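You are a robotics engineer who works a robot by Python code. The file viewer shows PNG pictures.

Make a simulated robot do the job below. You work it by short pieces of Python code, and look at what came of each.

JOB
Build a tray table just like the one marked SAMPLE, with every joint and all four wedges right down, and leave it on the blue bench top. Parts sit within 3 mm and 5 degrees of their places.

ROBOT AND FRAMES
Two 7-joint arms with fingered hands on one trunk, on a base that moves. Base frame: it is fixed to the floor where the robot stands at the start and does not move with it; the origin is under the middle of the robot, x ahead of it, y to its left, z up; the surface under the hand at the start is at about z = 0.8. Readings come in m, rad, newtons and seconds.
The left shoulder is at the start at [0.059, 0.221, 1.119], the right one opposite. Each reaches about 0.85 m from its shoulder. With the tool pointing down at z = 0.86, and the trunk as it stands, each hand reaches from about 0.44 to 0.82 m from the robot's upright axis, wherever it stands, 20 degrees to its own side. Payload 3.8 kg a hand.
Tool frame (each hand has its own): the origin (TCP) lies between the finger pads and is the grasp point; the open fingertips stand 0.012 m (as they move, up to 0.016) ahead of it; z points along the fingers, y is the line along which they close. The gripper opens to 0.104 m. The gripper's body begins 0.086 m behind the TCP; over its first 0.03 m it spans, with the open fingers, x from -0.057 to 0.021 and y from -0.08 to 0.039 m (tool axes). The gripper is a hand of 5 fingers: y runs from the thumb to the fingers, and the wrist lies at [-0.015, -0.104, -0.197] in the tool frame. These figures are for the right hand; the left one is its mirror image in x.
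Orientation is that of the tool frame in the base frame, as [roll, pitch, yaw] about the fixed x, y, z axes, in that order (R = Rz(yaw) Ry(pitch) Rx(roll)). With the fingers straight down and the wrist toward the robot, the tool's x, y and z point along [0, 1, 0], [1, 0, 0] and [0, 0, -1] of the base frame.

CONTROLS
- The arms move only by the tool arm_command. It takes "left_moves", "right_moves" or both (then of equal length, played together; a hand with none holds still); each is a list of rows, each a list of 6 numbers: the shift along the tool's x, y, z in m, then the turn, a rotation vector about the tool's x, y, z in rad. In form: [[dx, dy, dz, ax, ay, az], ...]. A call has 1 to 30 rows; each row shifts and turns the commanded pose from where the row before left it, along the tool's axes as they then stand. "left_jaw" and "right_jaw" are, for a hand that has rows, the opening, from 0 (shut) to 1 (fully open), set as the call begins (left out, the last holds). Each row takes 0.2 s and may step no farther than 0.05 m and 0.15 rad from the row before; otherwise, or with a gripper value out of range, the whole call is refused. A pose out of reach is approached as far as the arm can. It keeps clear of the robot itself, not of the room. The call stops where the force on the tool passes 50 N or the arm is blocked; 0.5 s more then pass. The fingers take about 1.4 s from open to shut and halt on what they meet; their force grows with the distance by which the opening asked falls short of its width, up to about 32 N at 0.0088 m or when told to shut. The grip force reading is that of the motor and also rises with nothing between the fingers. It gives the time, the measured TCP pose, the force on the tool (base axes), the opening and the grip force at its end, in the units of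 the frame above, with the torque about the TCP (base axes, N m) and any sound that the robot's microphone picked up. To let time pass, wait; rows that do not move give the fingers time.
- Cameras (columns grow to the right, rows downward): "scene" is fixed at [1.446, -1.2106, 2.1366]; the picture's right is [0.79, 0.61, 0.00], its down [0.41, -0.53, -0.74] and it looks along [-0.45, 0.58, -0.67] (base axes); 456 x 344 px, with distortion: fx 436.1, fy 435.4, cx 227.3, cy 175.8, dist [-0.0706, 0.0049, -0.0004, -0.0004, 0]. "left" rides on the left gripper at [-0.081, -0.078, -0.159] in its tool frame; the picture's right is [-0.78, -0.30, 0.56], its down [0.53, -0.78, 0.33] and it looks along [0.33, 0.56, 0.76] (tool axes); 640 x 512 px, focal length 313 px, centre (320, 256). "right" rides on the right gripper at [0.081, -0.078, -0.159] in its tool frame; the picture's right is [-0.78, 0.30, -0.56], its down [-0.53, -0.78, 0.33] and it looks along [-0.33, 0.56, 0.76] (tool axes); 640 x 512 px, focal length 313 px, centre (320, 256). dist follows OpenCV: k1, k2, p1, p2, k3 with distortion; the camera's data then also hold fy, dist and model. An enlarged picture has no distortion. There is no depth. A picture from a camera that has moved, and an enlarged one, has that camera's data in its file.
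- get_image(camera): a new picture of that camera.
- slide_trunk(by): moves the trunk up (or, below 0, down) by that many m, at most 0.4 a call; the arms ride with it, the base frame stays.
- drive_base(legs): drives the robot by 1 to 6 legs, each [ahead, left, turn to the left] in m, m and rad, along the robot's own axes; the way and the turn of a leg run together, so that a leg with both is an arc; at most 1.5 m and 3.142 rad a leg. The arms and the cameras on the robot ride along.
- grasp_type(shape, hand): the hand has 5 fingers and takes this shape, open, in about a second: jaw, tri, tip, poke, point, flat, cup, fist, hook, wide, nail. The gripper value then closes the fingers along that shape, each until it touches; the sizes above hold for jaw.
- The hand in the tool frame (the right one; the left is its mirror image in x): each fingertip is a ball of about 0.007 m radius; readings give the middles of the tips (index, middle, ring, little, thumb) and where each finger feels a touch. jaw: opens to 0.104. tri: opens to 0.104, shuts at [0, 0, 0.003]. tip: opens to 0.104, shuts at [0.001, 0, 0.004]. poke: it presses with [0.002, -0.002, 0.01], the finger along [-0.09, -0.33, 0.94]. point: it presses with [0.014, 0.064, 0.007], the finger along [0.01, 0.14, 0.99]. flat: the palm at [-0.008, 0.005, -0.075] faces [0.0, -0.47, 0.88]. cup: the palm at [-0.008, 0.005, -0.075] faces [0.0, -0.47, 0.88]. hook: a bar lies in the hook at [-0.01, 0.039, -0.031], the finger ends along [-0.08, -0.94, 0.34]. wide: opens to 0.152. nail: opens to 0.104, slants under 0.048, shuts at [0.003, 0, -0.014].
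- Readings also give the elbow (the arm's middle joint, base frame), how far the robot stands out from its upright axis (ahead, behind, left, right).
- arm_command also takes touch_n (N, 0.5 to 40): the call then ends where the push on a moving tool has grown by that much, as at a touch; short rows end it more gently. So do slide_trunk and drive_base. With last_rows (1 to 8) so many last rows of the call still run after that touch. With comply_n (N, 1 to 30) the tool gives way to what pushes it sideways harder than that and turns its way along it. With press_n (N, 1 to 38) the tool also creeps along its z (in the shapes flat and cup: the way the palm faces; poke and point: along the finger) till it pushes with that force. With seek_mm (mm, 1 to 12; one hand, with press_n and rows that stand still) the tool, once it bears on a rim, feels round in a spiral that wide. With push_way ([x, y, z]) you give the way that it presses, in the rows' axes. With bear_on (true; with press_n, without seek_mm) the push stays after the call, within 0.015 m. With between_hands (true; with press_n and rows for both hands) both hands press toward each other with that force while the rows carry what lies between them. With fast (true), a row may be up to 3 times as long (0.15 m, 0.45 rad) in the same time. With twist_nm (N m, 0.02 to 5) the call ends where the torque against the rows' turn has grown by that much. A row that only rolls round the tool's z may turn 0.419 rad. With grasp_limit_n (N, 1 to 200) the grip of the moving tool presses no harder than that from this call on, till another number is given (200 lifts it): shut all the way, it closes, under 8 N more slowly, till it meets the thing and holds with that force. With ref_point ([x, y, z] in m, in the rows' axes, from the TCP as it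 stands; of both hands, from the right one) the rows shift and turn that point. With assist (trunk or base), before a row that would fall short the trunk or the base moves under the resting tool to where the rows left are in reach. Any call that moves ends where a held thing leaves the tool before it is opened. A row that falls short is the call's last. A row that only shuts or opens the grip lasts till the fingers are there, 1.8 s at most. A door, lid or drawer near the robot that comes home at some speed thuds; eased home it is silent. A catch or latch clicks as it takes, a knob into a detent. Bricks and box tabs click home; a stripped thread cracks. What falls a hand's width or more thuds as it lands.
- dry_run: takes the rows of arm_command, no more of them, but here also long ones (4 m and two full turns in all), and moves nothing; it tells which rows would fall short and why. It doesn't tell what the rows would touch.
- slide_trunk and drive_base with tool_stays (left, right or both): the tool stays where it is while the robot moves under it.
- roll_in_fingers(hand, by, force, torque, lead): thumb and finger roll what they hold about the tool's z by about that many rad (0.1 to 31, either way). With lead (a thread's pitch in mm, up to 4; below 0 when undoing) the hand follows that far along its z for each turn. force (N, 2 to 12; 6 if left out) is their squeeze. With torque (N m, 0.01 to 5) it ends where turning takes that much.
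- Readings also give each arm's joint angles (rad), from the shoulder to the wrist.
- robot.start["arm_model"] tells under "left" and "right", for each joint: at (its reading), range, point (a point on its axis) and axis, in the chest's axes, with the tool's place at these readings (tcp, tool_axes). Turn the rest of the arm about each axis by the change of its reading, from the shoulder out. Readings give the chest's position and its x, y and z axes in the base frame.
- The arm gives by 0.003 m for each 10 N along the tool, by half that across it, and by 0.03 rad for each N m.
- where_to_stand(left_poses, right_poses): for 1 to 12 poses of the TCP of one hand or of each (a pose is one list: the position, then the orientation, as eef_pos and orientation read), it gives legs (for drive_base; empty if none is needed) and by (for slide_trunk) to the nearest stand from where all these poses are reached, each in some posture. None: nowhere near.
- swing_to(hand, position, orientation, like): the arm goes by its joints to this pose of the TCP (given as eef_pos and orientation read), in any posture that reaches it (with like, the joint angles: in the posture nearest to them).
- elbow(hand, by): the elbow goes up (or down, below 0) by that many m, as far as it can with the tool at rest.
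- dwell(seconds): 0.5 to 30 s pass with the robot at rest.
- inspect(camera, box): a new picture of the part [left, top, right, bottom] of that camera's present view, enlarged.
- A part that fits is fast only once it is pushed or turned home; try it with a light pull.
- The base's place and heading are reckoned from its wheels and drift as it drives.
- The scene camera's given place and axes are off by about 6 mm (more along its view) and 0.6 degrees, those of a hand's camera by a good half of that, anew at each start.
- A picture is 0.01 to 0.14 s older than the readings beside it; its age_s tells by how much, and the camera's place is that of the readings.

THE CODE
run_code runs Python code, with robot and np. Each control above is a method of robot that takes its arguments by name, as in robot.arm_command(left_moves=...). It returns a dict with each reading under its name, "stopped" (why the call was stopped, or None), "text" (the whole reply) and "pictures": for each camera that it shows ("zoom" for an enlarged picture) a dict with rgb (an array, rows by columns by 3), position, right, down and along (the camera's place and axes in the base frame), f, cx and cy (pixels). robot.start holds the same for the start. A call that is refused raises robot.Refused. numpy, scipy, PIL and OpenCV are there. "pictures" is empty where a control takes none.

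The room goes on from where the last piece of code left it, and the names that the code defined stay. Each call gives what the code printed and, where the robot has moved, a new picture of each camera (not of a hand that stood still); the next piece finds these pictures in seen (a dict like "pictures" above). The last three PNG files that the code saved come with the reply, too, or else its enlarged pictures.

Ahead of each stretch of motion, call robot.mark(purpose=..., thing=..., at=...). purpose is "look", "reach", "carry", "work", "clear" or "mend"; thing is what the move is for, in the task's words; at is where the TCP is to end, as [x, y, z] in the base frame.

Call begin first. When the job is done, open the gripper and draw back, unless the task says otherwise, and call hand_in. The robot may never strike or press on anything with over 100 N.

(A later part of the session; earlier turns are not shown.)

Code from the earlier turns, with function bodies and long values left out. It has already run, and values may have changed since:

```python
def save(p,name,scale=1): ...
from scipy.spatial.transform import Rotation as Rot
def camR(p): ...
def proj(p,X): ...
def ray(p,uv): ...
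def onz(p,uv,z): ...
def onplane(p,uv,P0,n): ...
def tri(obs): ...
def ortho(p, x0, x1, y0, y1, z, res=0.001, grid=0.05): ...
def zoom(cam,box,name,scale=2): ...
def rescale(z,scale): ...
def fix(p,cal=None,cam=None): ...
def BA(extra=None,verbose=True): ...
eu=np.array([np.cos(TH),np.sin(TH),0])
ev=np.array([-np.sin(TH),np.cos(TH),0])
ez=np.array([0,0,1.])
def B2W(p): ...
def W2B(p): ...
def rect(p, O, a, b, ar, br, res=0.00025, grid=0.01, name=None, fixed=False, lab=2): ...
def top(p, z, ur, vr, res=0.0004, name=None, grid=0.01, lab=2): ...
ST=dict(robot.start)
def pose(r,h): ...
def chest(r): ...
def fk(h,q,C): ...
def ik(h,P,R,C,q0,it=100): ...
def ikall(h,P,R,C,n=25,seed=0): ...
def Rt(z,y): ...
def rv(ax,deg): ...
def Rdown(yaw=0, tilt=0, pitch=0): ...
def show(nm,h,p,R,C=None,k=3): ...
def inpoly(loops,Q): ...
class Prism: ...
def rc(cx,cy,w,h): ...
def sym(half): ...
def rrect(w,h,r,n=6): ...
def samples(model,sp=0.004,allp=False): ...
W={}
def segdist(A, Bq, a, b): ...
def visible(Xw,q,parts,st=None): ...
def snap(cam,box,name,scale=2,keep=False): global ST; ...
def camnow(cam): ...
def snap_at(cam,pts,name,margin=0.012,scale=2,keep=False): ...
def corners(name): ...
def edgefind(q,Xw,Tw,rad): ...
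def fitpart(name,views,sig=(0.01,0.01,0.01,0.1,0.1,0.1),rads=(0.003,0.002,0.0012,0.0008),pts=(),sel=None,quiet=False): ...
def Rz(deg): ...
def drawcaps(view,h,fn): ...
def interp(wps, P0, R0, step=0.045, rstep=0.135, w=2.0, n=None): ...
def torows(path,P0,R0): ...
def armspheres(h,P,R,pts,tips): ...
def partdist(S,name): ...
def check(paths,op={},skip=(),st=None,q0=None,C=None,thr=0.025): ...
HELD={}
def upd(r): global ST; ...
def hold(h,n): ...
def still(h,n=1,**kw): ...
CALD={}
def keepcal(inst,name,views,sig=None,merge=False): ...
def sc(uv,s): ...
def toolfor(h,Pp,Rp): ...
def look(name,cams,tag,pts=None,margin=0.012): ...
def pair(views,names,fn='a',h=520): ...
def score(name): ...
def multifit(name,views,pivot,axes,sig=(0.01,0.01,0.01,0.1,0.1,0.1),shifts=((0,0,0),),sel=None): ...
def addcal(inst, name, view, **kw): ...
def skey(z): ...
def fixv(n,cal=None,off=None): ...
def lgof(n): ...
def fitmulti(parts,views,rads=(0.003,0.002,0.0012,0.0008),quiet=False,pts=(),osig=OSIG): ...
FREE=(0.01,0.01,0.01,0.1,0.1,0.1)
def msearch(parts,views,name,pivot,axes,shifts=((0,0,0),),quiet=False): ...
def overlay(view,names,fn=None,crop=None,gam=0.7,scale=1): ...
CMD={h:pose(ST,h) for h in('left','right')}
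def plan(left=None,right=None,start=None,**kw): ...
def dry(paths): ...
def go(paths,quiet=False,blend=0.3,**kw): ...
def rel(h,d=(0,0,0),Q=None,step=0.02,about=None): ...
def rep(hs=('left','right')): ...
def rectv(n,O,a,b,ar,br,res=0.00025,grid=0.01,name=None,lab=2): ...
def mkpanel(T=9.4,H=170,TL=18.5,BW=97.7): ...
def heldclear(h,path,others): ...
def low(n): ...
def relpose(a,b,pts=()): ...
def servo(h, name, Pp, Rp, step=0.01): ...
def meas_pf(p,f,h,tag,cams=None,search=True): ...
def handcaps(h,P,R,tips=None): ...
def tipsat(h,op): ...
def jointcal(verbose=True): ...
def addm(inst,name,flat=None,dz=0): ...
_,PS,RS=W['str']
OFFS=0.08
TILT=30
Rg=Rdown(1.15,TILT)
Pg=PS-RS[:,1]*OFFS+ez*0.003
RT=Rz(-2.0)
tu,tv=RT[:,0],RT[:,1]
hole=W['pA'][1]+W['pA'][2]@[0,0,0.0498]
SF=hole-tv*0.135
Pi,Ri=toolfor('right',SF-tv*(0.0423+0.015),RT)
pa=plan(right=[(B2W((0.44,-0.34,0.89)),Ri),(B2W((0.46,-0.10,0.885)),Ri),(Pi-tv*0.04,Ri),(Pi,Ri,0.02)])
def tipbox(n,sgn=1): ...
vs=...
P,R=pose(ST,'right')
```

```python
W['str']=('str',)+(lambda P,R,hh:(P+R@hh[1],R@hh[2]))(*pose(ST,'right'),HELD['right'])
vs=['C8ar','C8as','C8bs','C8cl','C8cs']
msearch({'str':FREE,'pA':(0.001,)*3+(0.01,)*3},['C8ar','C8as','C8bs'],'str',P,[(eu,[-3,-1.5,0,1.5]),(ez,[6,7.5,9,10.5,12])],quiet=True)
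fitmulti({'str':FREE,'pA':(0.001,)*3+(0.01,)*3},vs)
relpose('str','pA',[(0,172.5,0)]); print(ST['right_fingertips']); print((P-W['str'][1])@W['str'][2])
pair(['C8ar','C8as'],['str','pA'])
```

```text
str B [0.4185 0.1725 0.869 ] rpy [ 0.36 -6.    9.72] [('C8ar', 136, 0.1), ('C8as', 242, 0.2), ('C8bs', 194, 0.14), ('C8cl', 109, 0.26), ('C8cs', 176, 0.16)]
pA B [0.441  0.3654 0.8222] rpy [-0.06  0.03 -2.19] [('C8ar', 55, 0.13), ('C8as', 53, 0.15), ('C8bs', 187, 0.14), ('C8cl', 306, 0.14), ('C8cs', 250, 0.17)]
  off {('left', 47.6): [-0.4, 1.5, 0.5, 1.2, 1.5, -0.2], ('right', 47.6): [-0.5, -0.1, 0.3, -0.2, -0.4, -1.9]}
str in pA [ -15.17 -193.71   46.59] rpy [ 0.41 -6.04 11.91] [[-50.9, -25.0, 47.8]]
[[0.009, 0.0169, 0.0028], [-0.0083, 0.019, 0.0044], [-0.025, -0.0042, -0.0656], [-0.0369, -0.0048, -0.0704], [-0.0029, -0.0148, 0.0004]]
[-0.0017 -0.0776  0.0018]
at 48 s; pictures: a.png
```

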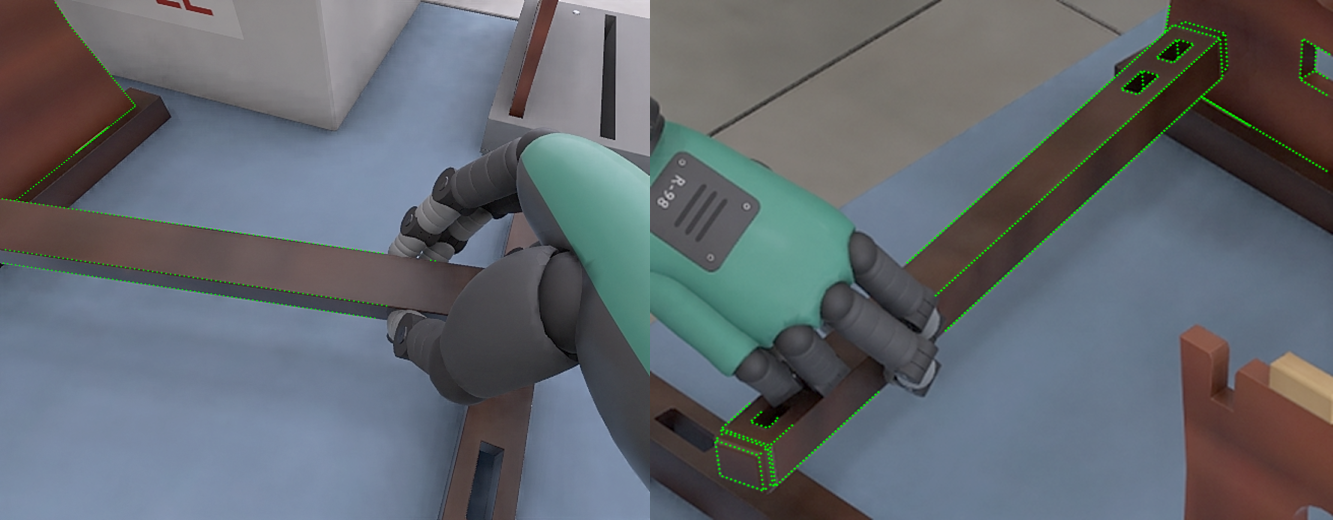

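```python
hold('right','str'); CMD['right']=pose(ST,'right')
RT=Rz(-2.1); tu,tv=RT[:,0],RT[:,1]
hole=W['pA'][1]+W['pA'][2]@[0,0,0.0498]; SF=hole-tv*0.135
pa=plan(right=[servo('right','str',SF-tv*(0.0423+0.012),RT,0.006)],rstep=0.05); check(pa,skip=['str'])
go(pa); print(ST['right_fingertips'])
def meas_s(tag,h='right',pn='pA',sgn=1,wide=True,extra={}):
    vs=look('str',[h,'scene'],tag+'a')+look('str',['scene'],tag+'b',tipbox('str',sgn),0.005); P,R=pose(ST,h); o='left' if h=='right' else 'right'
    v2=look(pn,[o,'scene'],tag+'c')
    if wide: msearch({'str':FREE},vs,'str',P,[(eu,[-1.5,0,1.5]),(ez,[-4.5,-3,-1.5,0,1.5,3,4.5])],quiet=True)
    fitmulti({'str':FREE,pn:(0.002,)*3+(0.02,)*3,**extra},vs+v2,quiet=True)
    print('score',round(fitmulti({'str':FREE,pn:(0.002,)*3+(0.02,)*3,**extra},vs+v2,rads=(0.001,))))
    relpose('str',pn,[(0,172.5*sgn,0)]); hold(h,'str'); return vs+v2
vs=meas_s('C9'); pair([vs[0],vs[2]],['str','pA'])
```

```text
rows 7 ikerr {'right': np.float64(0.0001)} margin {'right': 0.24} {'right': [0.39, 0.1, -0.72, 2.24, -0.1, -1.62, 1.27]}
  close: {}
right B [0.4321 0.0974 0.8758] F [-0.4 -0.1 -1.3] T [-0.06  0.03 -0.01] op 0.0195 grip 32.0 q [ 0.51  0.21 -0.8   2.23  0.   -1.64  1.42]
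t 49.3 stopped None ['left_touch: [[-0.006, 0.0028, 0.0031], [0.0094, 0.0026, 0.0029], -, -, [0.0008, -0.0068, 0.0019]]', 'right_touch: [[0.008, 0.0139, 0.0031], [-0.0078, 0.0129, 0.0031], -, [-0.0477, 0.0097, -0.0398], [0.0024, -0.0114, 0.0023]]']
  err right [ 2.5 -1.4  1.9] mm [-0.22  0.21 -0.31] deg
[[0.0061, 0.0174, 0.0038], [-0.0074, 0.0172, 0.0032], [-0.025, -0.0042, -0.0656], [-0.0369, -0.0048, -0.0704], [0.0025, -0.0144, 0.0014]]
str B [0.4453 0.1739 0.8729] rpy [-0.71 -0.86 -4.88] [('C9ar', 49, 0.34), ('C9as', 115, 0.35), ('C9bs', 94, 0.32), ('C9cl', 41, 0.43), ('C9cs', 78, 0.42)]
pA B [0.4411 0.3654 0.8223] rpy [-0.08  0.05 -2.16] [('C9ar', 19, 0.16), ('C9as', 59, 0.16), ('C9bs', 178, 0.12), ('C9cl', 305, 0.13), ('C9cs', 242, 0.14)]
  off {('left', 49.3): [-0.7, 1.2, 1.0, -0.3, 1.7, -0.4], ('right', 49.3): [-0.9, 0.4, -0.6, -0.6, -1.9, -1.2]}
score 627
str in pA [  11.38 -191.26   50.36] rpy [-0.63 -0.9  -2.73] [[19.6, -19.0, 48.5]]
at 49 s; pictures: scene, right, a.png
```

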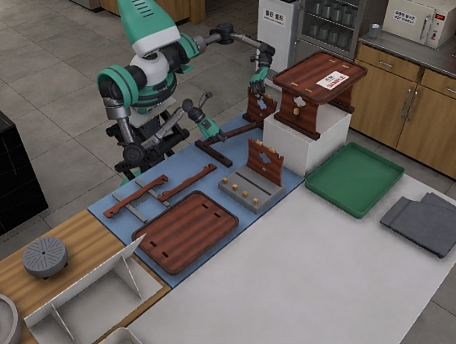

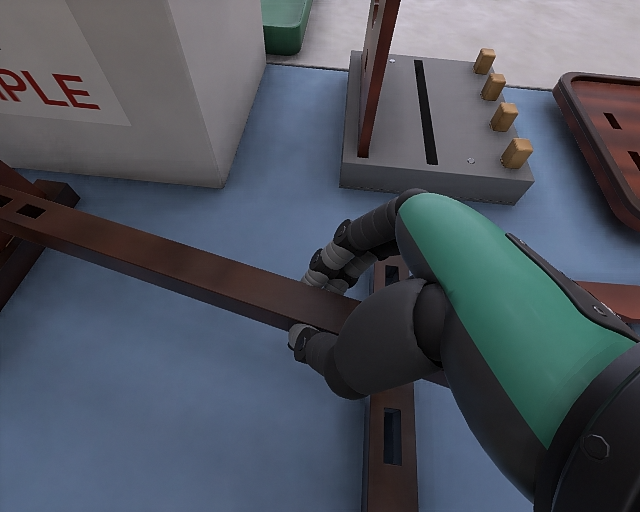

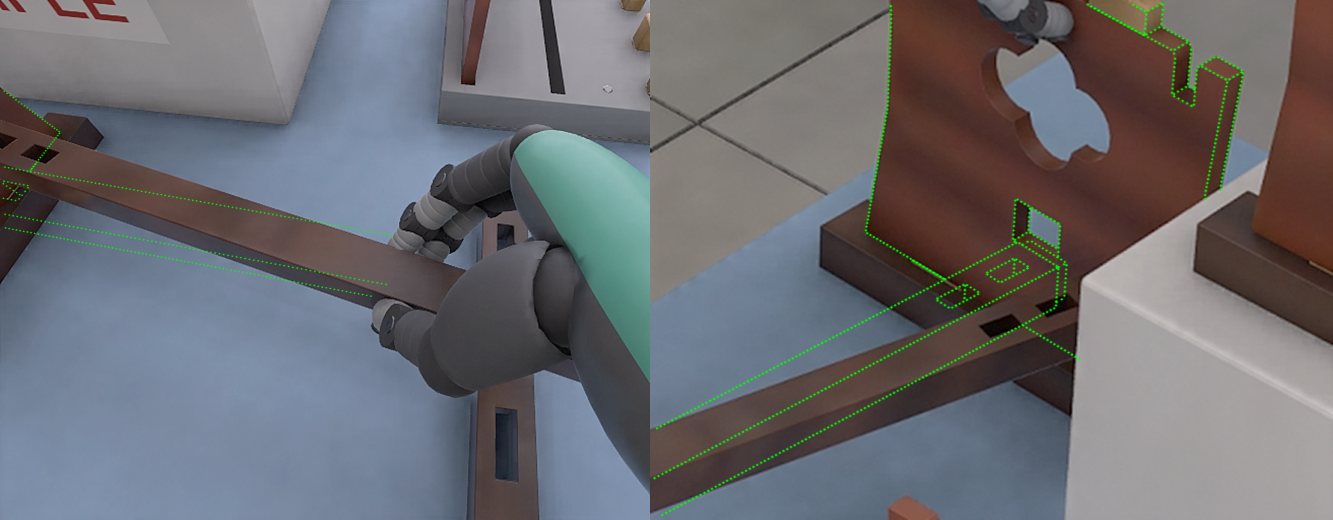

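```python
P,R=pose(ST,'right'); 
msearch({'str':FREE},vs[:3],'str',P,[(eu,[-1.5,0,1.5]),(ez,[-10,-8.5,-7,-5.5]),(ev,[3,8])],quiet=True)
print(fitmulti({'str':FREE,'pA':(0.001,)*3+(0.01,)*3},vs))
relpose('str','pA',[(0,172.5,0)]); hold('right','str'); print(HELD['right'][1],np.degrees(Rot.from_matrix(HELD['right'][2]).as_euler('xyz')))
pair([vs[0],vs[1]],['str','pA'],h=420)
```

```text
str B [0.4497 0.1766 0.8722] rpy [ -1.44   6.34 -13.87] [('C9ar', 187, 0.13), ('C9as', 207, 0.18), ('C9bs', 185, 0.11), ('C9cl', 93, 0.32), ('C9cs', 160, 0.17)]
pA B [0.4409 0.3656 0.8222] rpy [-0.08  0.05 -2.14] [('C9ar', 18, 0.1), ('C9as', 70, 0.16), ('C9bs', 187, 0.13), ('C9cl', 305, 0.14), ('C9cs', 254, 0.14)]
  off {('left', 49.3): [-0.4, 1.2, 0.7, -0.4, 1.4, -0.5], ('right', 49.3): [-0.5, 0.9, -1.0, -0.9, -1.3, -1.4]}
1084.2096561751637
str in pA [  15.81 -188.56   49.76] rpy [ -1.35   6.31 -11.71] [[50.4, -19.6, 45.7]]
[0.0671 0.0006 0.0457] [146.9641  -1.5782  92.8661]
at 49 s; pictures: a.png
```

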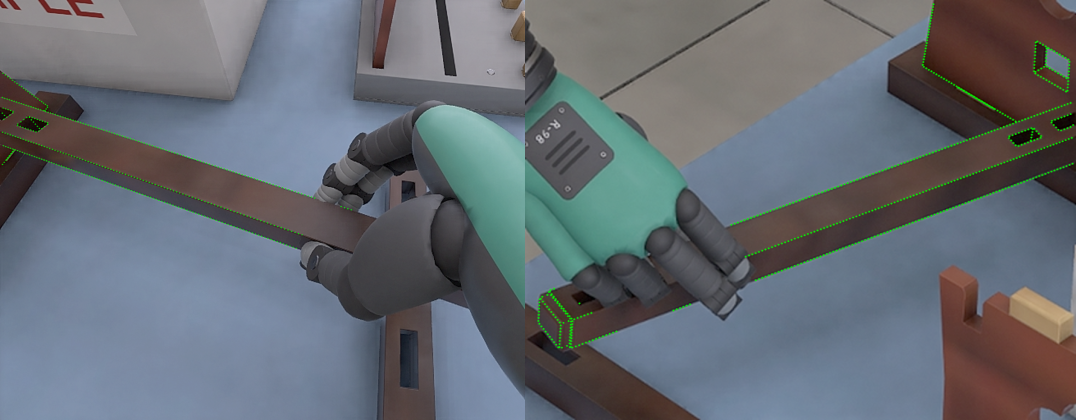

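```python
CMD['right']=pose(ST,'right')
pa=plan(right=[servo('right','str',SF-tv*(0.0423+0.012),RT,0.004)],rstep=0.03,w=3)
go(pa); print(ST['right_fingertips'])
vs=meas_s('C10'); print(HELD['right'][1],np.degrees(Rot.from_matrix(HELD['right'][2]).as_euler('xyz'))); pair([vs[0],vs[2]],['str','pA'],h=420)
```

```text
right B [0.4322 0.0972 0.8742] F [-0.   0.3 -1.1] T [-0.06  0.01 -0.01] op 0.0192 grip 32.2 q [ 0.48  0.34 -0.77  2.27  0.12 -1.41  1.27]
t 51.8 stopped None ['left_touch: [[-0.0066, 0.0032, 0.0031], [0.0088, 0.0024, 0.0025], -, -, [0.0006, -0.0071, 0.0023]]', 'right_touch: [[0.008, 0.0139, 0.0036], [-0.0083, 0.0133, 0.0025], -, [-0.0483, 0.009, -0.0401], [0.0012, -0.0109, 0.0022]]']
  err right [-0.5  2.1  0.4] mm [ 0.2   0.12 -0.06] deg
[[0.0061, 0.0174, 0.0038], [-0.0074, 0.0172, 0.0032], [-0.025, -0.0042, -0.0656], [-0.0369, -0.0048, -0.0704], [0.0025, -0.0144, 0.0014]]
str B [0.4351 0.177  0.8717] rpy [-0.15  0.27 -2.18] [('C10ar', 185, 0.08), ('C10as', 239, 0.15), ('C10bs', 198, 0.14), ('C10cl', 86, 0.3), ('C10cs', 178, 0.15)]
pA B [0.4412 0.3653 0.8222] rpy [-0.12 -0.01 -2.17] [('C10ar', 45, 0.11), ('C10as', 44, 0.13), ('C10bs', 185, 0.13), ('C10cl', 306, 0.13), ('C10cs', 234, 0.16)]
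  off {('left', 51.8): [-0.3, 1.4, 0.7, 0.8, 1.2, 0.0], ('right', 51.8): [-0.7, -0.2, -0.1, -0.0, -1.8, -2.7]}
score 1102
str in pA [   1.05 -188.56   49.11] rpy [-0.02  0.28 -0.01] [[1.1, -16.1, 49.0]]
[0.0654 0.0019 0.0458] [146.6162  -1.686   92.9699]
at 52 s; pictures: scene, right, a.png
```

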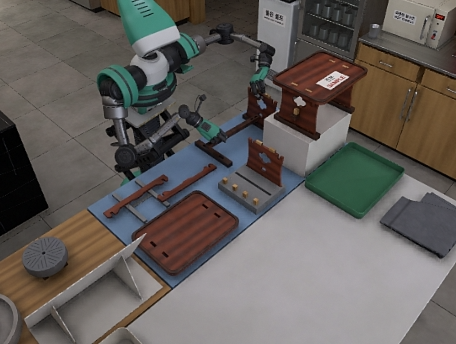

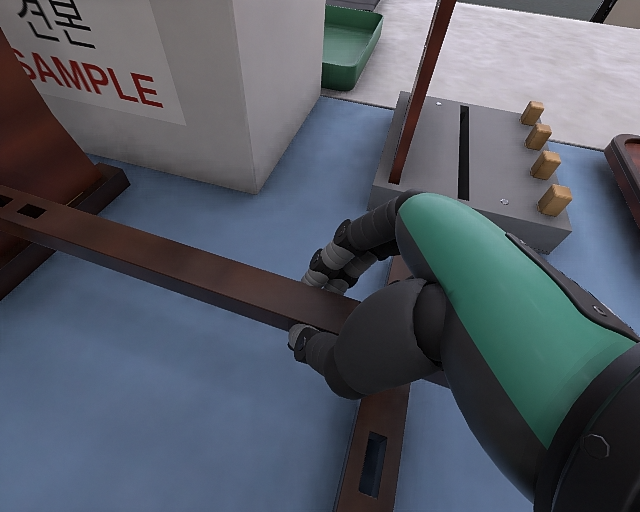

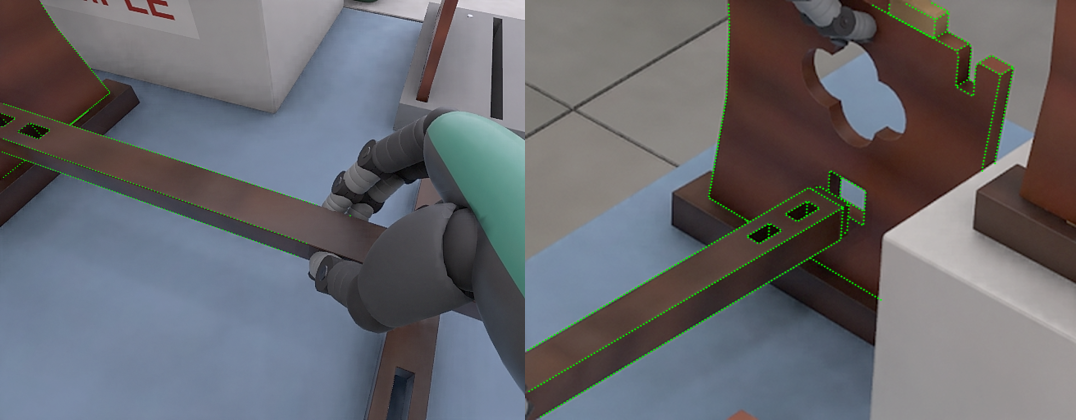

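```python
hole=W['pA'][1]+W['pA'][2]@[0,0,0.0498]; RT=Rz(-2.15); tu,tv=RT[:,0],RT[:,1]; SF=hole-tv*0.135
robot.mark(purpose='work',thing='stretcher through the side panel',at=(CMD['right'][0]+tv*0.0535).tolist())
pa=plan(right=[servo('right','str',SF-tv*0.047,RT,0.003),servo('right','str',SF,RT,0.004)],w=1.5)
go(pa,touch_n=3.5); rep(['left'])
vs=meas_s('C11'); pair([vs[0],vs[2],vs[3]],['str','pA'],h=380)
```

```text
right B [0.4322 0.1073 0.8727] F [-0.5  0.2 -1. ] T [-0.06 -0.01  0.01] op 0.0193 grip 32.5 q [ 0.49  0.31 -0.79  2.25  0.09 -1.41  1.27]
t 53.6 stopped stopped in row 6 (right hand): the force on the tool changed by as much as was asked; the commanded pose now lies on the row's line, as far along as the tool got ['left_touch: [[-0.0081, 0.0043, 0.0043], [0.0089, 0.0041, 0.0027], -, -, [0.0, -0.0062, 0.0021]]', 'right_touch: [[0.0081, 0.013, 0.0038], [-0.0081, 0.014, 0.0029], -, [-0.0484, 0.009, -0.0401], [0.0001, -0.0113, 0.0018]]']
  err right [ -1.2 -42.8  -1.5] mm [ 0.22 -0.01 -0.1 ] deg
left B [0.4407 0.3621 0.9781] F [ 0.4  0.8 -0.2] T [-0.    0.01 -0.08] op 0.0037 grip 31.7 q [ 1.34  1.52 -1.04  1.86  2.22 -1.17 -1.66]
t 53.6 stopped stopped in row 6 (right hand): the force on the tool changed by as much as was asked; the commanded pose now lies on the row's line, as far along as the tool got ['left_touch: [[-0.0081, 0.0043, 0.0043], [0.0089, 0.0041, 0.0027], -, -, [0.0, -0.0062, 0.0021]]', 'right_touch: [[0.0081, 0.013, 0.0038], [-0.0081, 0.014, 0.0029], -, [-0.0484, 0.009, -0.0401], [0.0001, -0.0113, 0.0018]]']
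str B [0.4324 0.1886 0.8713] rpy [ 0.06 -0.84 -0.9 ] [('C11ar', 182, 0.08), ('C11as', 235, 0.14), ('C11bs', 195, 0.17), ('C11cl', 95, 0.34), ('C11cs', 188, 0.15)]
pA B [0.4406 0.3676 0.822 ] rpy [ 0.33 -0.02 -3.  ] [('C11ar', 49, 0.17), ('C11as', 48, 0.17), ('C11bs', 179, 0.13), ('C11cl', 308, 0.15), ('C11cs', 223, 0.15)]
  off {('left', 53.6): [-0.3, 0.7, 0.9, 1.4, 1.1, 0.1], ('right', 53.6): [-0.5, -0.3, 0.6, -0.3, -0.8, -3.6]}
score 1101
str in pA [   1.26 -178.88   50.37] rpy [-0.27 -0.8   2.11] [[-5.1, -6.5, 49.6]]
at 54 s; pictures: scene, right, a.png
```

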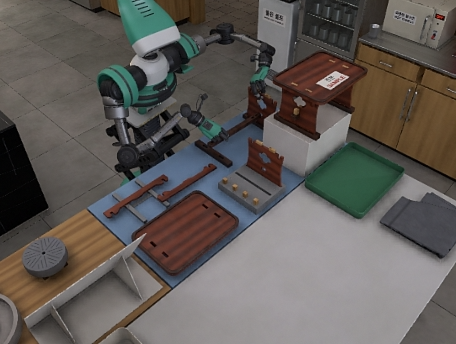

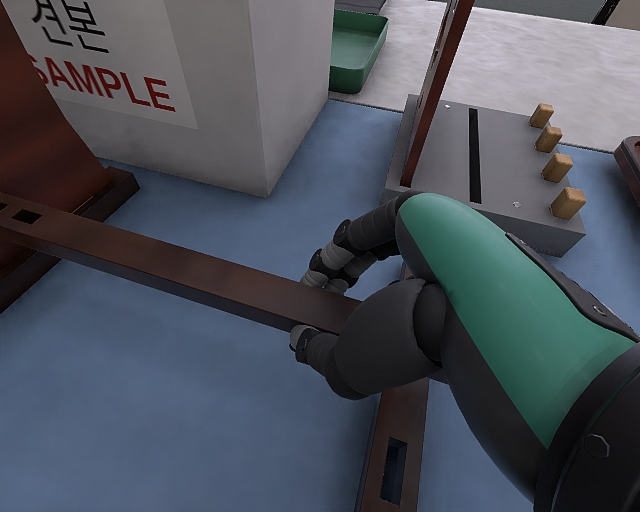

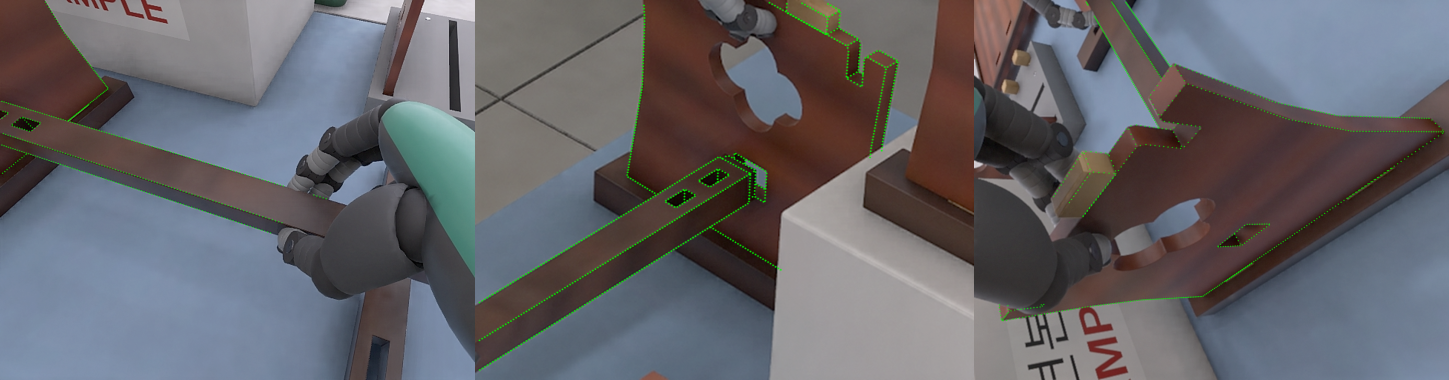

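```python
def tipto(h,pn,sgn,y,Rp,step=0.003,dz=0,dx=0):
    # stretcher tip on the hole's axis at depth y (panel frame), stretcher direction Rp
    T=W[pn][1]+W[pn][2]@[dx,y,0.0498+dz]; return servo(h,'str',T-Rp[:,1]*0.1725*sgn,Rp,step)
robot.mark(purpose='mend',thing='stretcher tip onto the hole',at=CMD['right'][0].tolist())
go(plan(right=[tipto('right','pA',1,-0.0062,RT)],w=1.5,rstep=0.02))
vs=meas_s('C12')
```

```text
right B [0.4315 0.1078 0.8752] F [-0.1 -0.1 -1.2] T [-0.08 -0.01 -0.01] op 0.0193 grip 32.1 q [ 0.49  0.3  -0.8   2.25  0.08 -1.45  1.29]
t 54.7 stopped None ['left_touch: [[-0.0112, 0.0033, 0.0038], [0.0092, 0.0039, 0.0025], -, -, [-0.0005, -0.0064, 0.0023]]', 'right_touch: [[0.0083, 0.0129, 0.0042], [-0.0083, 0.0125, 0.0027], -, [-0.0477, 0.0097, -0.0402], [-0.0001, -0.0107, 0.0024]]']
  err right [-0.3  0.4  2. ] mm [-0.31 -0.17  0.2 ] deg
str B [0.4321 0.1878 0.8719] rpy [-0.27  0.02 -2.  ] [('C12ar', 180, 0.07), ('C12as', 235, 0.13), ('C12bs', 195, 0.13), ('C12cl', 89, 0.29), ('C12cs', 189, 0.15)]
pA B [0.4403 0.3667 0.822 ] rpy [ 0.06 -0.   -2.5 ] [('C12ar', 50, 0.11), ('C12as', 48, 0.19), ('C12bs', 188, 0.15), ('C12cl', 310, 0.14), ('C12cs', 222, 0.14)]
  off {('left', 54.7): [-0.4, 0.5, 1.0, 1.2, 1.6, -1.2], ('right', 54.7): [-0.9, -0.6, 0.3, 0.3, -2.0, -3.3]}
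score 1111
str in pA [  -0.33 -178.98   50.1 ] rpy [-0.33  0.02  0.5 ] [[-1.8, -6.5, 49.1]]
at 55 s; pictures: scene, 252_zoom.png, 254_zoom.png, 256_zoom.png
```

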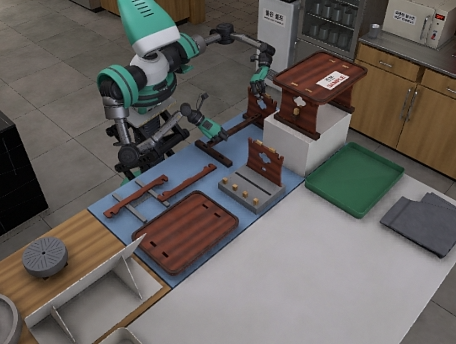

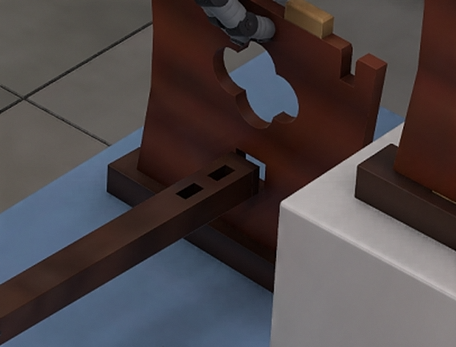

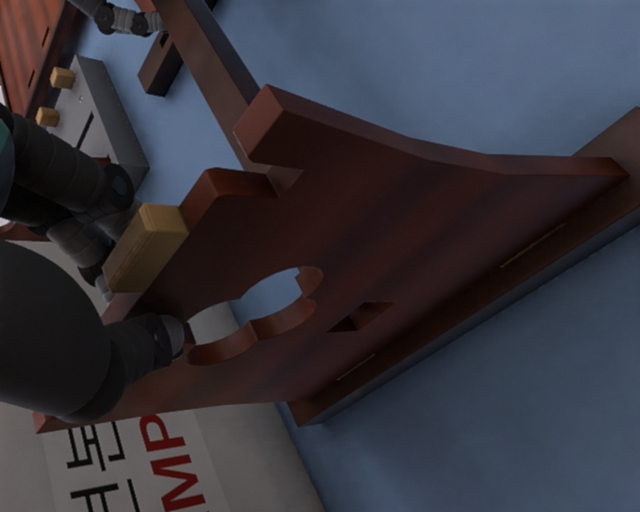

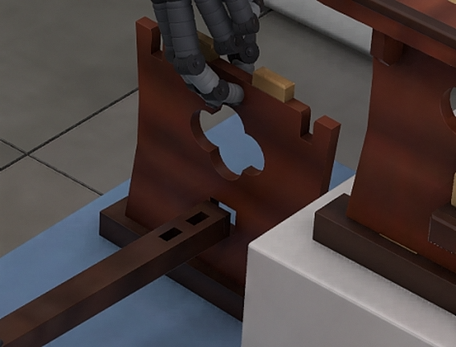

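```python
robot.mark(purpose='work',thing='stretcher through the side panel',at=(CMD['right'][0]+tv*0.044).tolist())
RT=Rz(-2.2)
go(plan(right=[tipto('right','pA',1,-0.0065,RT,0.0015,dx=0.0005),tipto('right','pA',1,0.008,RT,0.003,dx=0.0005)],w=1,rstep=0.02),touch_n=2.5); rep(['left'])
vs=meas_s('C13'); pair([vs[2],vs[3]],['str','pA'],h=450)
```

```text
right B [0.432  0.1219 0.8733] F [ 0.3 -0.3 -0.2] T [-0.08 -0.03  0.  ] op 0.0193 grip 31.9 q [ 0.5   0.26 -0.82  2.21  0.05 -1.44  1.29]
t 56.4 stopped None ['left_touch: [[-0.0102, 0.0035, 0.0036], [0.0079, 0.0037, 0.0022], -, -, [-0.0011, -0.0068, 0.004]]', 'right_touch: [[0.0083, 0.0122, 0.0021], [-0.0084, 0.0124, 0.0032], -, [-0.0482, 0.0102, -0.0399], [0.0001, -0.011, 0.0021]]']
  err right [-1.7 -0.2 -0.8] mm [0.1  0.02 0.35] deg
left B [0.4413 0.3632 0.9786] F [1.2 0.1 2.4] T [ 0.01 -0.06  0.04] op 0.0037 grip 31.7 q [ 1.34  1.52 -1.04  1.86  2.22 -1.17 -1.66]
t 56.4 stopped None ['left_touch: [[-0.0102, 0.0035, 0.0036], [0.0079, 0.0037, 0.0022], -, -, [-0.0011, -0.0068, 0.004]]', 'right_touch: [[0.0083, 0.0122, 0.0021], [-0.0084, 0.0124, 0.0032], -, [-0.0482, 0.0102, -0.0399], [0.0001, -0.011, 0.0021]]']
str B [0.4346 0.2017 0.8713] rpy [ 0.17 -0.05 -1.88] [('C13ar', 178, 0.08), ('C13as', 222, 0.12), ('C13bs', 185, 0.13), ('C13cl', 85, 0.39), ('C13cs', 181, 0.14)]
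pA B [0.4401 0.3658 0.8221] rpy [-0.26 -0.   -1.17] [('C13ar', 51, 0.15), ('C13as', 47, 0.11), ('C13bs', 189, 0.13), ('C13cl', 298, 0.14), ('C13cs', 227, 0.15)]
  off {('left', 56.4): [-0.2, -0.6, 0.7, 2.3, 1.2, -0.7], ('right', 56.4): [-0.3, 0.2, 0.6, -0.7, -0.5, -3.2]}
score 1086
str in pA [  -2.18 -164.4    48.43] rpy [ 0.44 -0.04 -0.71] [[-0.0, 8.1, 49.7]]
at 56 s; pictures: scene, right, a.png
```

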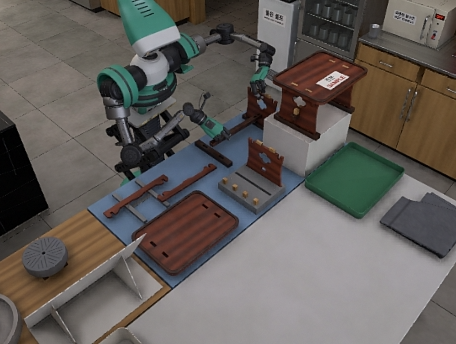

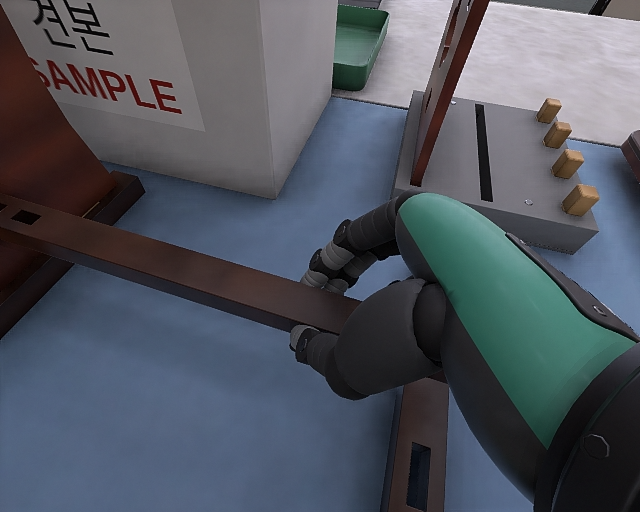

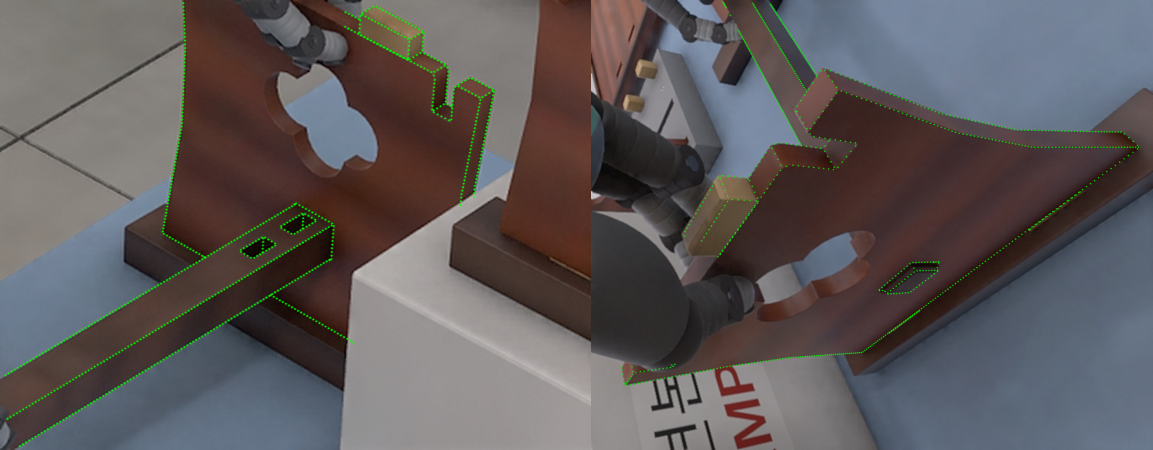

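```python
RT=Rz(-1.9)
go(plan(right=[tipto('right','pA',1,0.0375,RT,0.005)],w=1.5),touch_n=4); rep(['left'])
vs=meas_s('C14',wide=False,extra={'f1':(0.003,0.003,0.0003,0.003,0.003,0.03)}); relpose('pA','f1'); pair([vs[2],vs[3]],['str','pA','f1'],h=450)
```

```text
right B [0.4339 0.1494 0.8744] F [-0.1  0.4 -1.8] T [-0.11 -0.    0.01] op 0.0193 grip 32.2 q [ 0.6   0.22 -0.9   2.14  0.04 -1.45  1.37]
t 58.4 stopped None ['left_touch: [[-0.0101, 0.0028, 0.0024], [0.0084, 0.0034, 0.0029], -, -, [-0.0012, -0.0072, 0.0032]]', 'right_touch: [[0.0075, 0.0134, 0.0028], [-0.008, 0.0133, 0.0032], -, [-0.0487, 0.0101, -0.04], [0.0007, -0.011, 0.0015]]']
  err right [ 0.8 -2.   0.2] mm [-0.03  0.   -0.02] deg
left B [0.441  0.3632 0.9786] F [1.  0.8 3. ] T [-0.02 -0.04  0.01] op 0.0037 grip 32.1 q [ 1.34  1.52 -1.04  1.86  2.22 -1.17 -1.66]
t 58.4 stopped None ['left_touch: [[-0.0101, 0.0028, 0.0024], [0.0084, 0.0034, 0.0029], -, -, [-0.0012, -0.0072, 0.0032]]', 'right_touch: [[0.0075, 0.0134, 0.0028], [-0.008, 0.0133, 0.0032], -, [-0.0487, 0.0101, -0.04], [0.0007, -0.011, 0.0015]]']
str B [0.4354 0.2302 0.8725] rpy [ 0.04  0.03 -1.97] [('C14ar', 169, 0.09), ('C14as', 185, 0.19), ('C14bs', 151, 0.1), ('C14cl', 125, 0.37), ('C14cs', 153, 0.11)]
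pA B [0.4399 0.3657 0.8222] rpy [-0.29 -0.01 -1.21] [('C14ar', 76, 0.25), ('C14as', 49, 0.11), ('C14bs', 202, 0.15), ('C14cl', 280, 0.13), ('C14cs', 227, 0.16)]
f1 B [0.4403 0.3658 0.8224] rpy [-0.27 -0.04 -1.63] [('C14ar', 101, 0.05), ('C14as', 67, 0.15), ('C14bs', 67, 0.11), ('C14cl', 109, 0.13), ('C14cs', 67, 0.1)]
  off {('left', 58.4): [-0.2, -0.7, 0.5, 1.8, 0.6, -0.3], ('right', 58.4): [-0.9, -0.0, 0.1, 0.2, -0.6, -0.7]}
score 1334
str in pA [  -1.61 -135.78   49.59] rpy [ 0.33  0.04 -0.76] [[0.7, 36.7, 50.6]]
pA in f1 [-0.47 -0.12 -0.16] rpy [-0.02  0.03  0.42] []
at 58 s; pictures: scene, right, a.png
```

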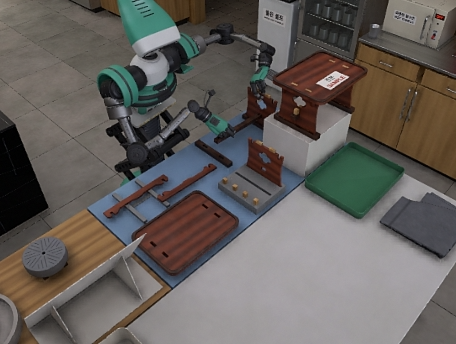

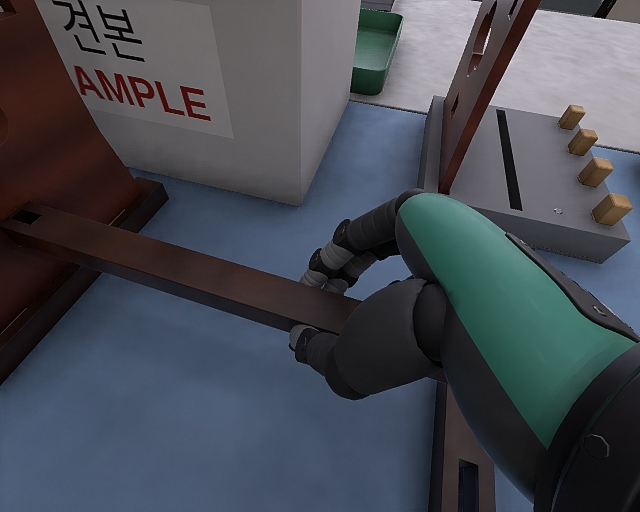

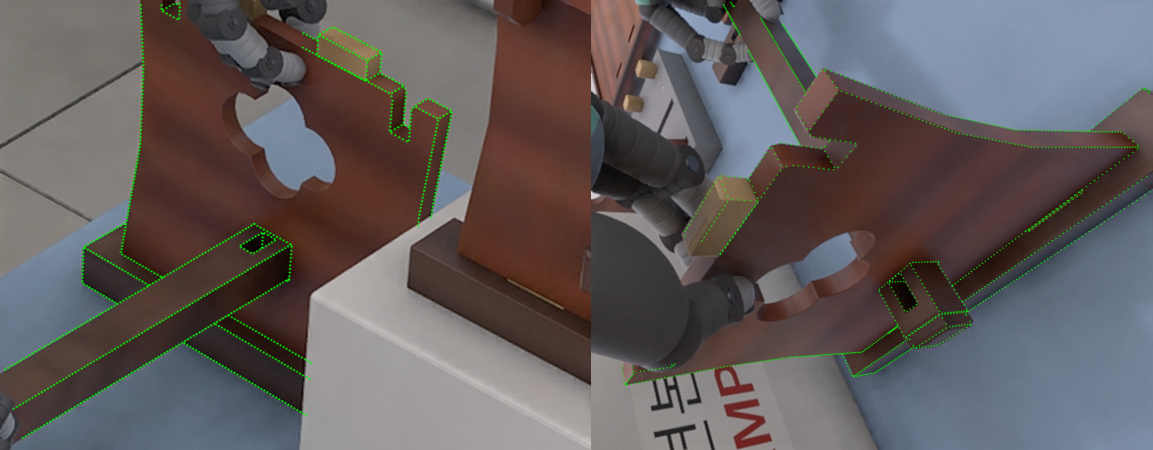

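```python
HELD.pop('left'); CMD['left']=pose(ST,'left')
_,PS,RS=W['str']; Rl=Rdown(-1.95,0); Pl=PS+RS[:,1]*0.060+ez*0.0025
P,R=CMD['left']
pa=plan(left=[(P+ez*0.055,R,0.025),(Pl+ez*0.17+tv*0.0,Rl),(Pl+ez*0.035,Rl,0.03)])
check(pa,{'left':0.42},thr=0.06); dry(pa)
pb=plan(left=[(Pl,Rl,0.02)],start={'left':pa['left'][-1]}); check({'left':pa['left']+pb['left']},{'left':0.42},thr=0.06); dry({'left':pa['left']+pb['left']});
```

```text
rows 21 ikerr {'left': np.float64(0.0001)} margin {'left': 0.22} {'left': [1.31, 1.39, -1.16, 2.29, 1.04, -1.14, 0.83]}
  close: {('left', 'pA'): (0.012, 'th', 0), ('left', 'str'): (0.02, 'm', 20), ('L', 'R'): (0.037, 'cam/cam', 20)}
DRY every row is in reach
rows 25 ikerr {'left': np.float64(0.0001)} margin {'left': 0.22} {'left': [1.24, 1.38, -1.21, 2.28, 0.94, -1.07, 0.87]}
  close: {('left', 'pA'): (0.012, 'knuckles', 24), ('left', 'str'): (0.008, 'th', 24), ('L', 'R'): (0.035, 'cam/cam', 22)}
DRY every row is in reach
at 58 s; pictures: scene
```

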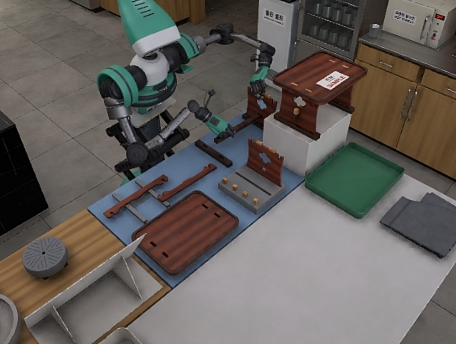

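```python
robot.mark(purpose='clear',thing='side panel',at=(P+ez*0.055).tolist())
still('left',1,left_jaw=0.42)
robot.mark(purpose='reach',thing='stretcher',at=Pl.tolist())
CMD['left']=pose(ST,'left'); P,R=CMD['left']
pa=plan(left=[(P+ez*0.06,R,0.025),(Pl+ez*0.17,Rl),(Pl+ez*0.04,Rl,0.03)])
go(pa)
vs=look('str',['left','right','scene'],'D1a')+look('pA',['scene','left'],'D1b')
fitmulti({'str':(0.003,)*3+(0.02,)*3,'pA':(0.003,)*3+(0.02,)*3,'f1':(0.003,0.003,0.0003,0.003,0.003,0.03)},vs); relpose('str','pA'); hold('right','str')
P,R=pose(ST,'left'); print((P-W['str'][1])@W['str'][2])
```

```text
left B [0.4414 0.3635 0.9784] F [ 0.6 -0.   1. ] T [ 0.01 -0.01 -0.02] op 0.0454 grip 0.0 q [ 1.34  1.52 -1.04  1.86  2.22 -1.17 -1.66]
t 60.5 stopped None ['right_touch: [[0.0079, 0.0135, 0.0025], [-0.0083, 0.0124, 0.0035], -, [-0.0479, 0.0096, -0.0401], [0.0011, -0.011, 0.0024]]']
left B [0.4374 0.2891 0.9136] F [ 0.4 -0.3  0.3] T [-0.02 -0.01 -0.01] op 0.0455 grip 0.2 q [ 1.25  1.38 -1.09  2.29  1.04 -1.16  0.82]
t 65.1 stopped None ['right_touch: [[0.0097, 0.0122, 0.0029], [-0.0073, 0.0131, 0.0026], -, [-0.0474, 0.0098, -0.0402], [0.0027, -0.011, 0.0027]]']
  err left [-0.1 -1.1 -1.4] mm [-0.   -0.03 -0.08] deg
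str B [0.4361 0.2322 0.8734] rpy [ 0.07 -0.15 -2.07] [('D1al', 113, 0.2), ('D1ar', 132, 0.08), ('D1as', 154, 0.11), ('D1bs', 124, 0.18), ('D1bl', 42, 0.21)]
pA B [0.4393 0.3665 0.8224] rpy [-0.96  0.3  -2.36] [('D1al', 11, 0.41), ('D1ar', 36, 0.13), ('D1as', 23, 0.22), ('D1bs', 167, 0.18), ('D1bl', 77, 0.13)]
f1 B [0.4409 0.3666 0.8225] rpy [-0.3  -0.02 -2.57] [('D1al', 30, 0.12), ('D1ar', 93, 0.07), ('D1as', 63, 0.1), ('D1bs', 62, 0.08), ('D1bl', 74, 0.11)]
  off {('left', 65.1): [-0.2, 1.6, -1.1, -1.6, -0.4, 1.3], ('right', 65.1): [0.0, -0.8, -0.0, 0.2, 0.1, -0.1]}
str in pA [   1.96 -135.13   48.7 ] rpy [ 1.03 -0.45  0.28] []
[-0.0006  0.0569  0.0402]
at 65 s; pictures: scene, left, 292_zoom.png, 294_zoom.png, 296_zoom.png
```

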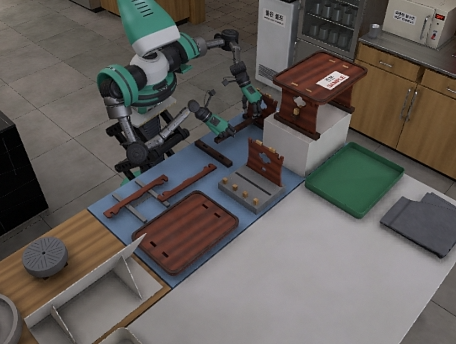

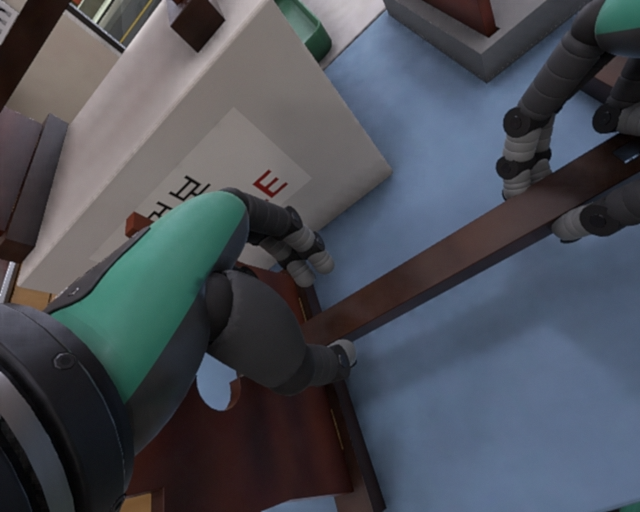

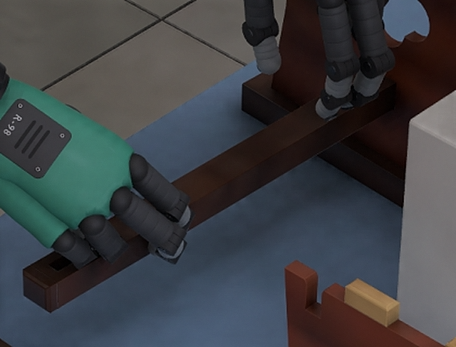

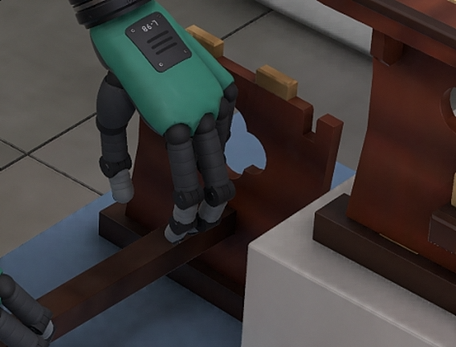

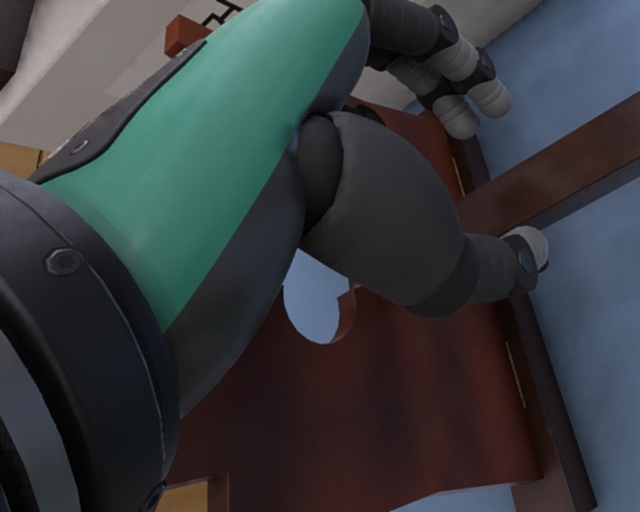

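```python
go(plan(left=[rel('left',-ez*0.0375+tv*0.002-tu*0.0004,step=0.006)],w=1),touch_n=3)
still('left',1,left_jaw=0.0,grasp_limit_n=15); rep(['right']); print(ST['left_fingertips'])
vs=look('str',['left','right','scene'],'D2a')+look('pA',['scene','left'],'D2b')
fitmulti({'str':(0.003,)*3+(0.02,)*3,'pA':(0.003,)*3+(0.02,)*3,'f1':(0.003,0.003,0.0003,0.003,0.003,0.03)},vs); relpose('str','pA'); hold('right','str')
pair([vs[0],vs[3]],['str','pA','f1'],h=420)
```

```text
left B [0.4372 0.2917 0.8763] F [ 0.1 -0.1 -0.8] T [-0.04 -0.    0.  ] op 0.0455 grip 0.0 q [ 1.17  1.38 -1.13  2.28  0.94 -1.08  0.85]
t 67.3 stopped None ['right_touch: [[0.0103, 0.0132, 0.0029], [-0.0069, 0.014, 0.003], -, [-0.0481, 0.0094, -0.0399], [0.0018, -0.0117, 0.0024]]']
  err left [ 0.1  0.2 -0.2] mm [-0.   -0.01 -0.02] deg
left B [0.4371 0.2915 0.8761] F [-0.2  0.6  0.2] T [-0.03 -0.02 -0.02] op 0.0234 grip 14.3 q [ 1.17  1.38 -1.13  2.28  0.94 -1.08  0.85]
t 69.4 stopped None ['left_touch: [[-0.0087, 0.0142, 0.0036], [0.0081, 0.014, 0.0031], -, -, [-0.0003, -0.0096, 0.0023]]', 'right_touch: [[0.0101, 0.0124, 0.0021], [-0.0077, 0.012, 0.003], -, [-0.0486, 0.0094, -0.0403], [0.0013, -0.0114, 0.0025]]']
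right B [0.4343 0.151  0.8749] F [-0.1  0.3 -1.5] T [-0.18  0.05  0.06] op 0.0193 grip 32.2 q [ 0.6   0.22 -0.91  2.13  0.04 -1.44  1.37]
t 69.4 stopped None ['left_touch: [[-0.0087, 0.0142, 0.0036], [0.0081, 0.014, 0.0031], -, -, [-0.0003, -0.0096, 0.0023]]', 'right_touch: [[0.0101, 0.0124, 0.0021], [-0.0077, 0.012, 0.003], -, [-0.0486, 0.0094, -0.0403], [0.0013, -0.0114, 0.0025]]']
[[-0.0095, 0.0196, 0.0037], [0.009, 0.0191, 0.0027], [0.0249, -0.0069, -0.0601], [0.0357, -0.0081, -0.0651], [-0.0002, -0.0154, 0.0021]]
str B [0.4361 0.2325 0.8732] rpy [ 0.03  0.18 -2.15] [('D2al', 100, 0.2), ('D2ar', 99, 0.08), ('D2as', 119, 0.19), ('D2bs', 88, 0.16), ('D2bl', 48, 0.17)]
pA B [0.44   0.3659 0.8233] rpy [ 0.06  0.4  -2.2 ] [('D2al', 15, 0.13), ('D2ar', 16, 0.05), ('D2as', 18, 0.2), ('D2bs', 195, 0.17), ('D2bl', 80, 0.12)]
f1 B [0.4411 0.3663 0.8227] rpy [-0.27  0.01 -2.56] [('D2al', 20, 0.06), ('D2ar', 59, 0.08), ('D2as', 51, 0.14), ('D2bs', 51, 0.07), ('D2bl', 51, 0.07)]
  off {('left', 69.4): [-0.4, 1.5, -0.1, -0.8, -0.1, -0.2], ('right', 69.4): [0.2, -0.7, -0.4, 0.9, 0.1, 0.4]}
str in pA [   0.97 -133.36   50.09] rpy [-0.03 -0.22  0.06] []
at 69 s; pictures: scene, left, a.png
```

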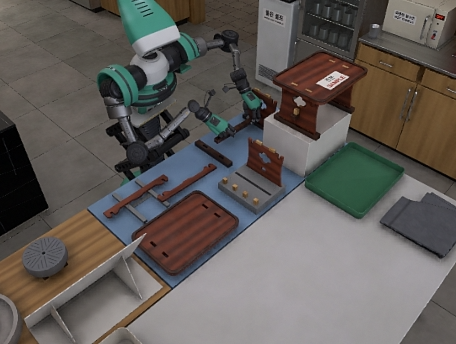

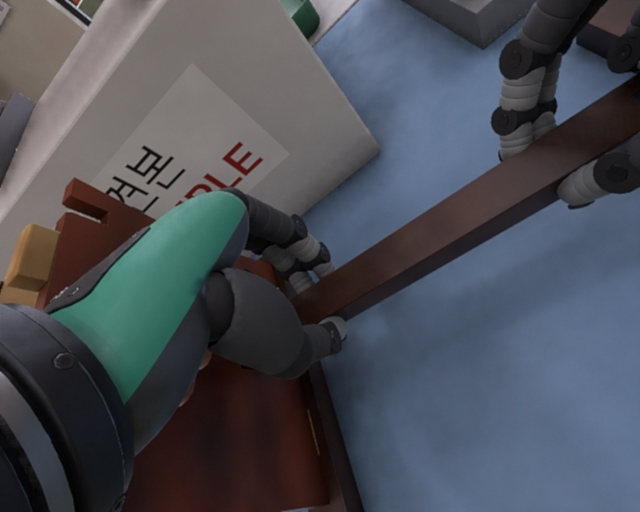

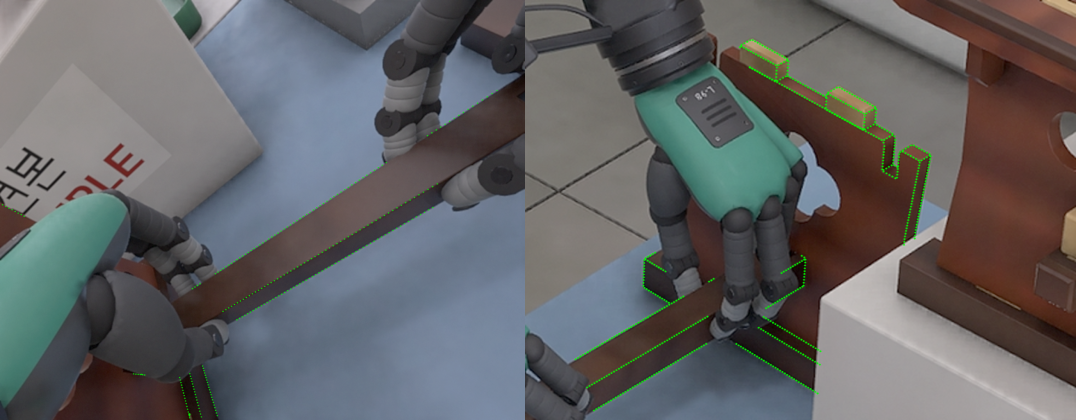

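```python
HELD.pop('right'); hold('left','str'); CMD['right']=pose(ST,'right')
_,PB,RBp=W['pB']; Rg=Rdown(90.1,-26); Pg=PB+RBp@[-0.001,0,0.170-0.0125]
P,R=CMD['right']
pa=plan(right=[(P+ez*0.05-tv*0.02,R,0.02),(B2W((0.52,0.04,1.03)),Rdown(45,0)),(Pg+ez*0.05-eu*0.015,Rg)])
pa['right']=[(P,R)]*2+pa['right']
pb=plan(right=[(Pg,Rg,0.02)],start={'right':pa['right'][-1]})
check({'right':pa['right']+pb['right']},{'right':0.4},thr=0.06); dry({'right':pa['right']+pb['right']});
```

```text
rows 26 ikerr {'right': np.float64(0.0002)} margin {'right': 0.28} {'right': [1.47, 0.11, -0.72, 0.87, 1.12, -1.25, -1.13]}
  close: {('right', 'bench'): (0.032, 'elbow', 5), ('right', 'pB'): (0.014, 'th', 23), ('right', 'str'): (0.0, 'l', 0), ('L', 'R'): (0.037, 'cam/cam', 0)}
DRY every row is in reach
at 69 s; pictures: scene
```

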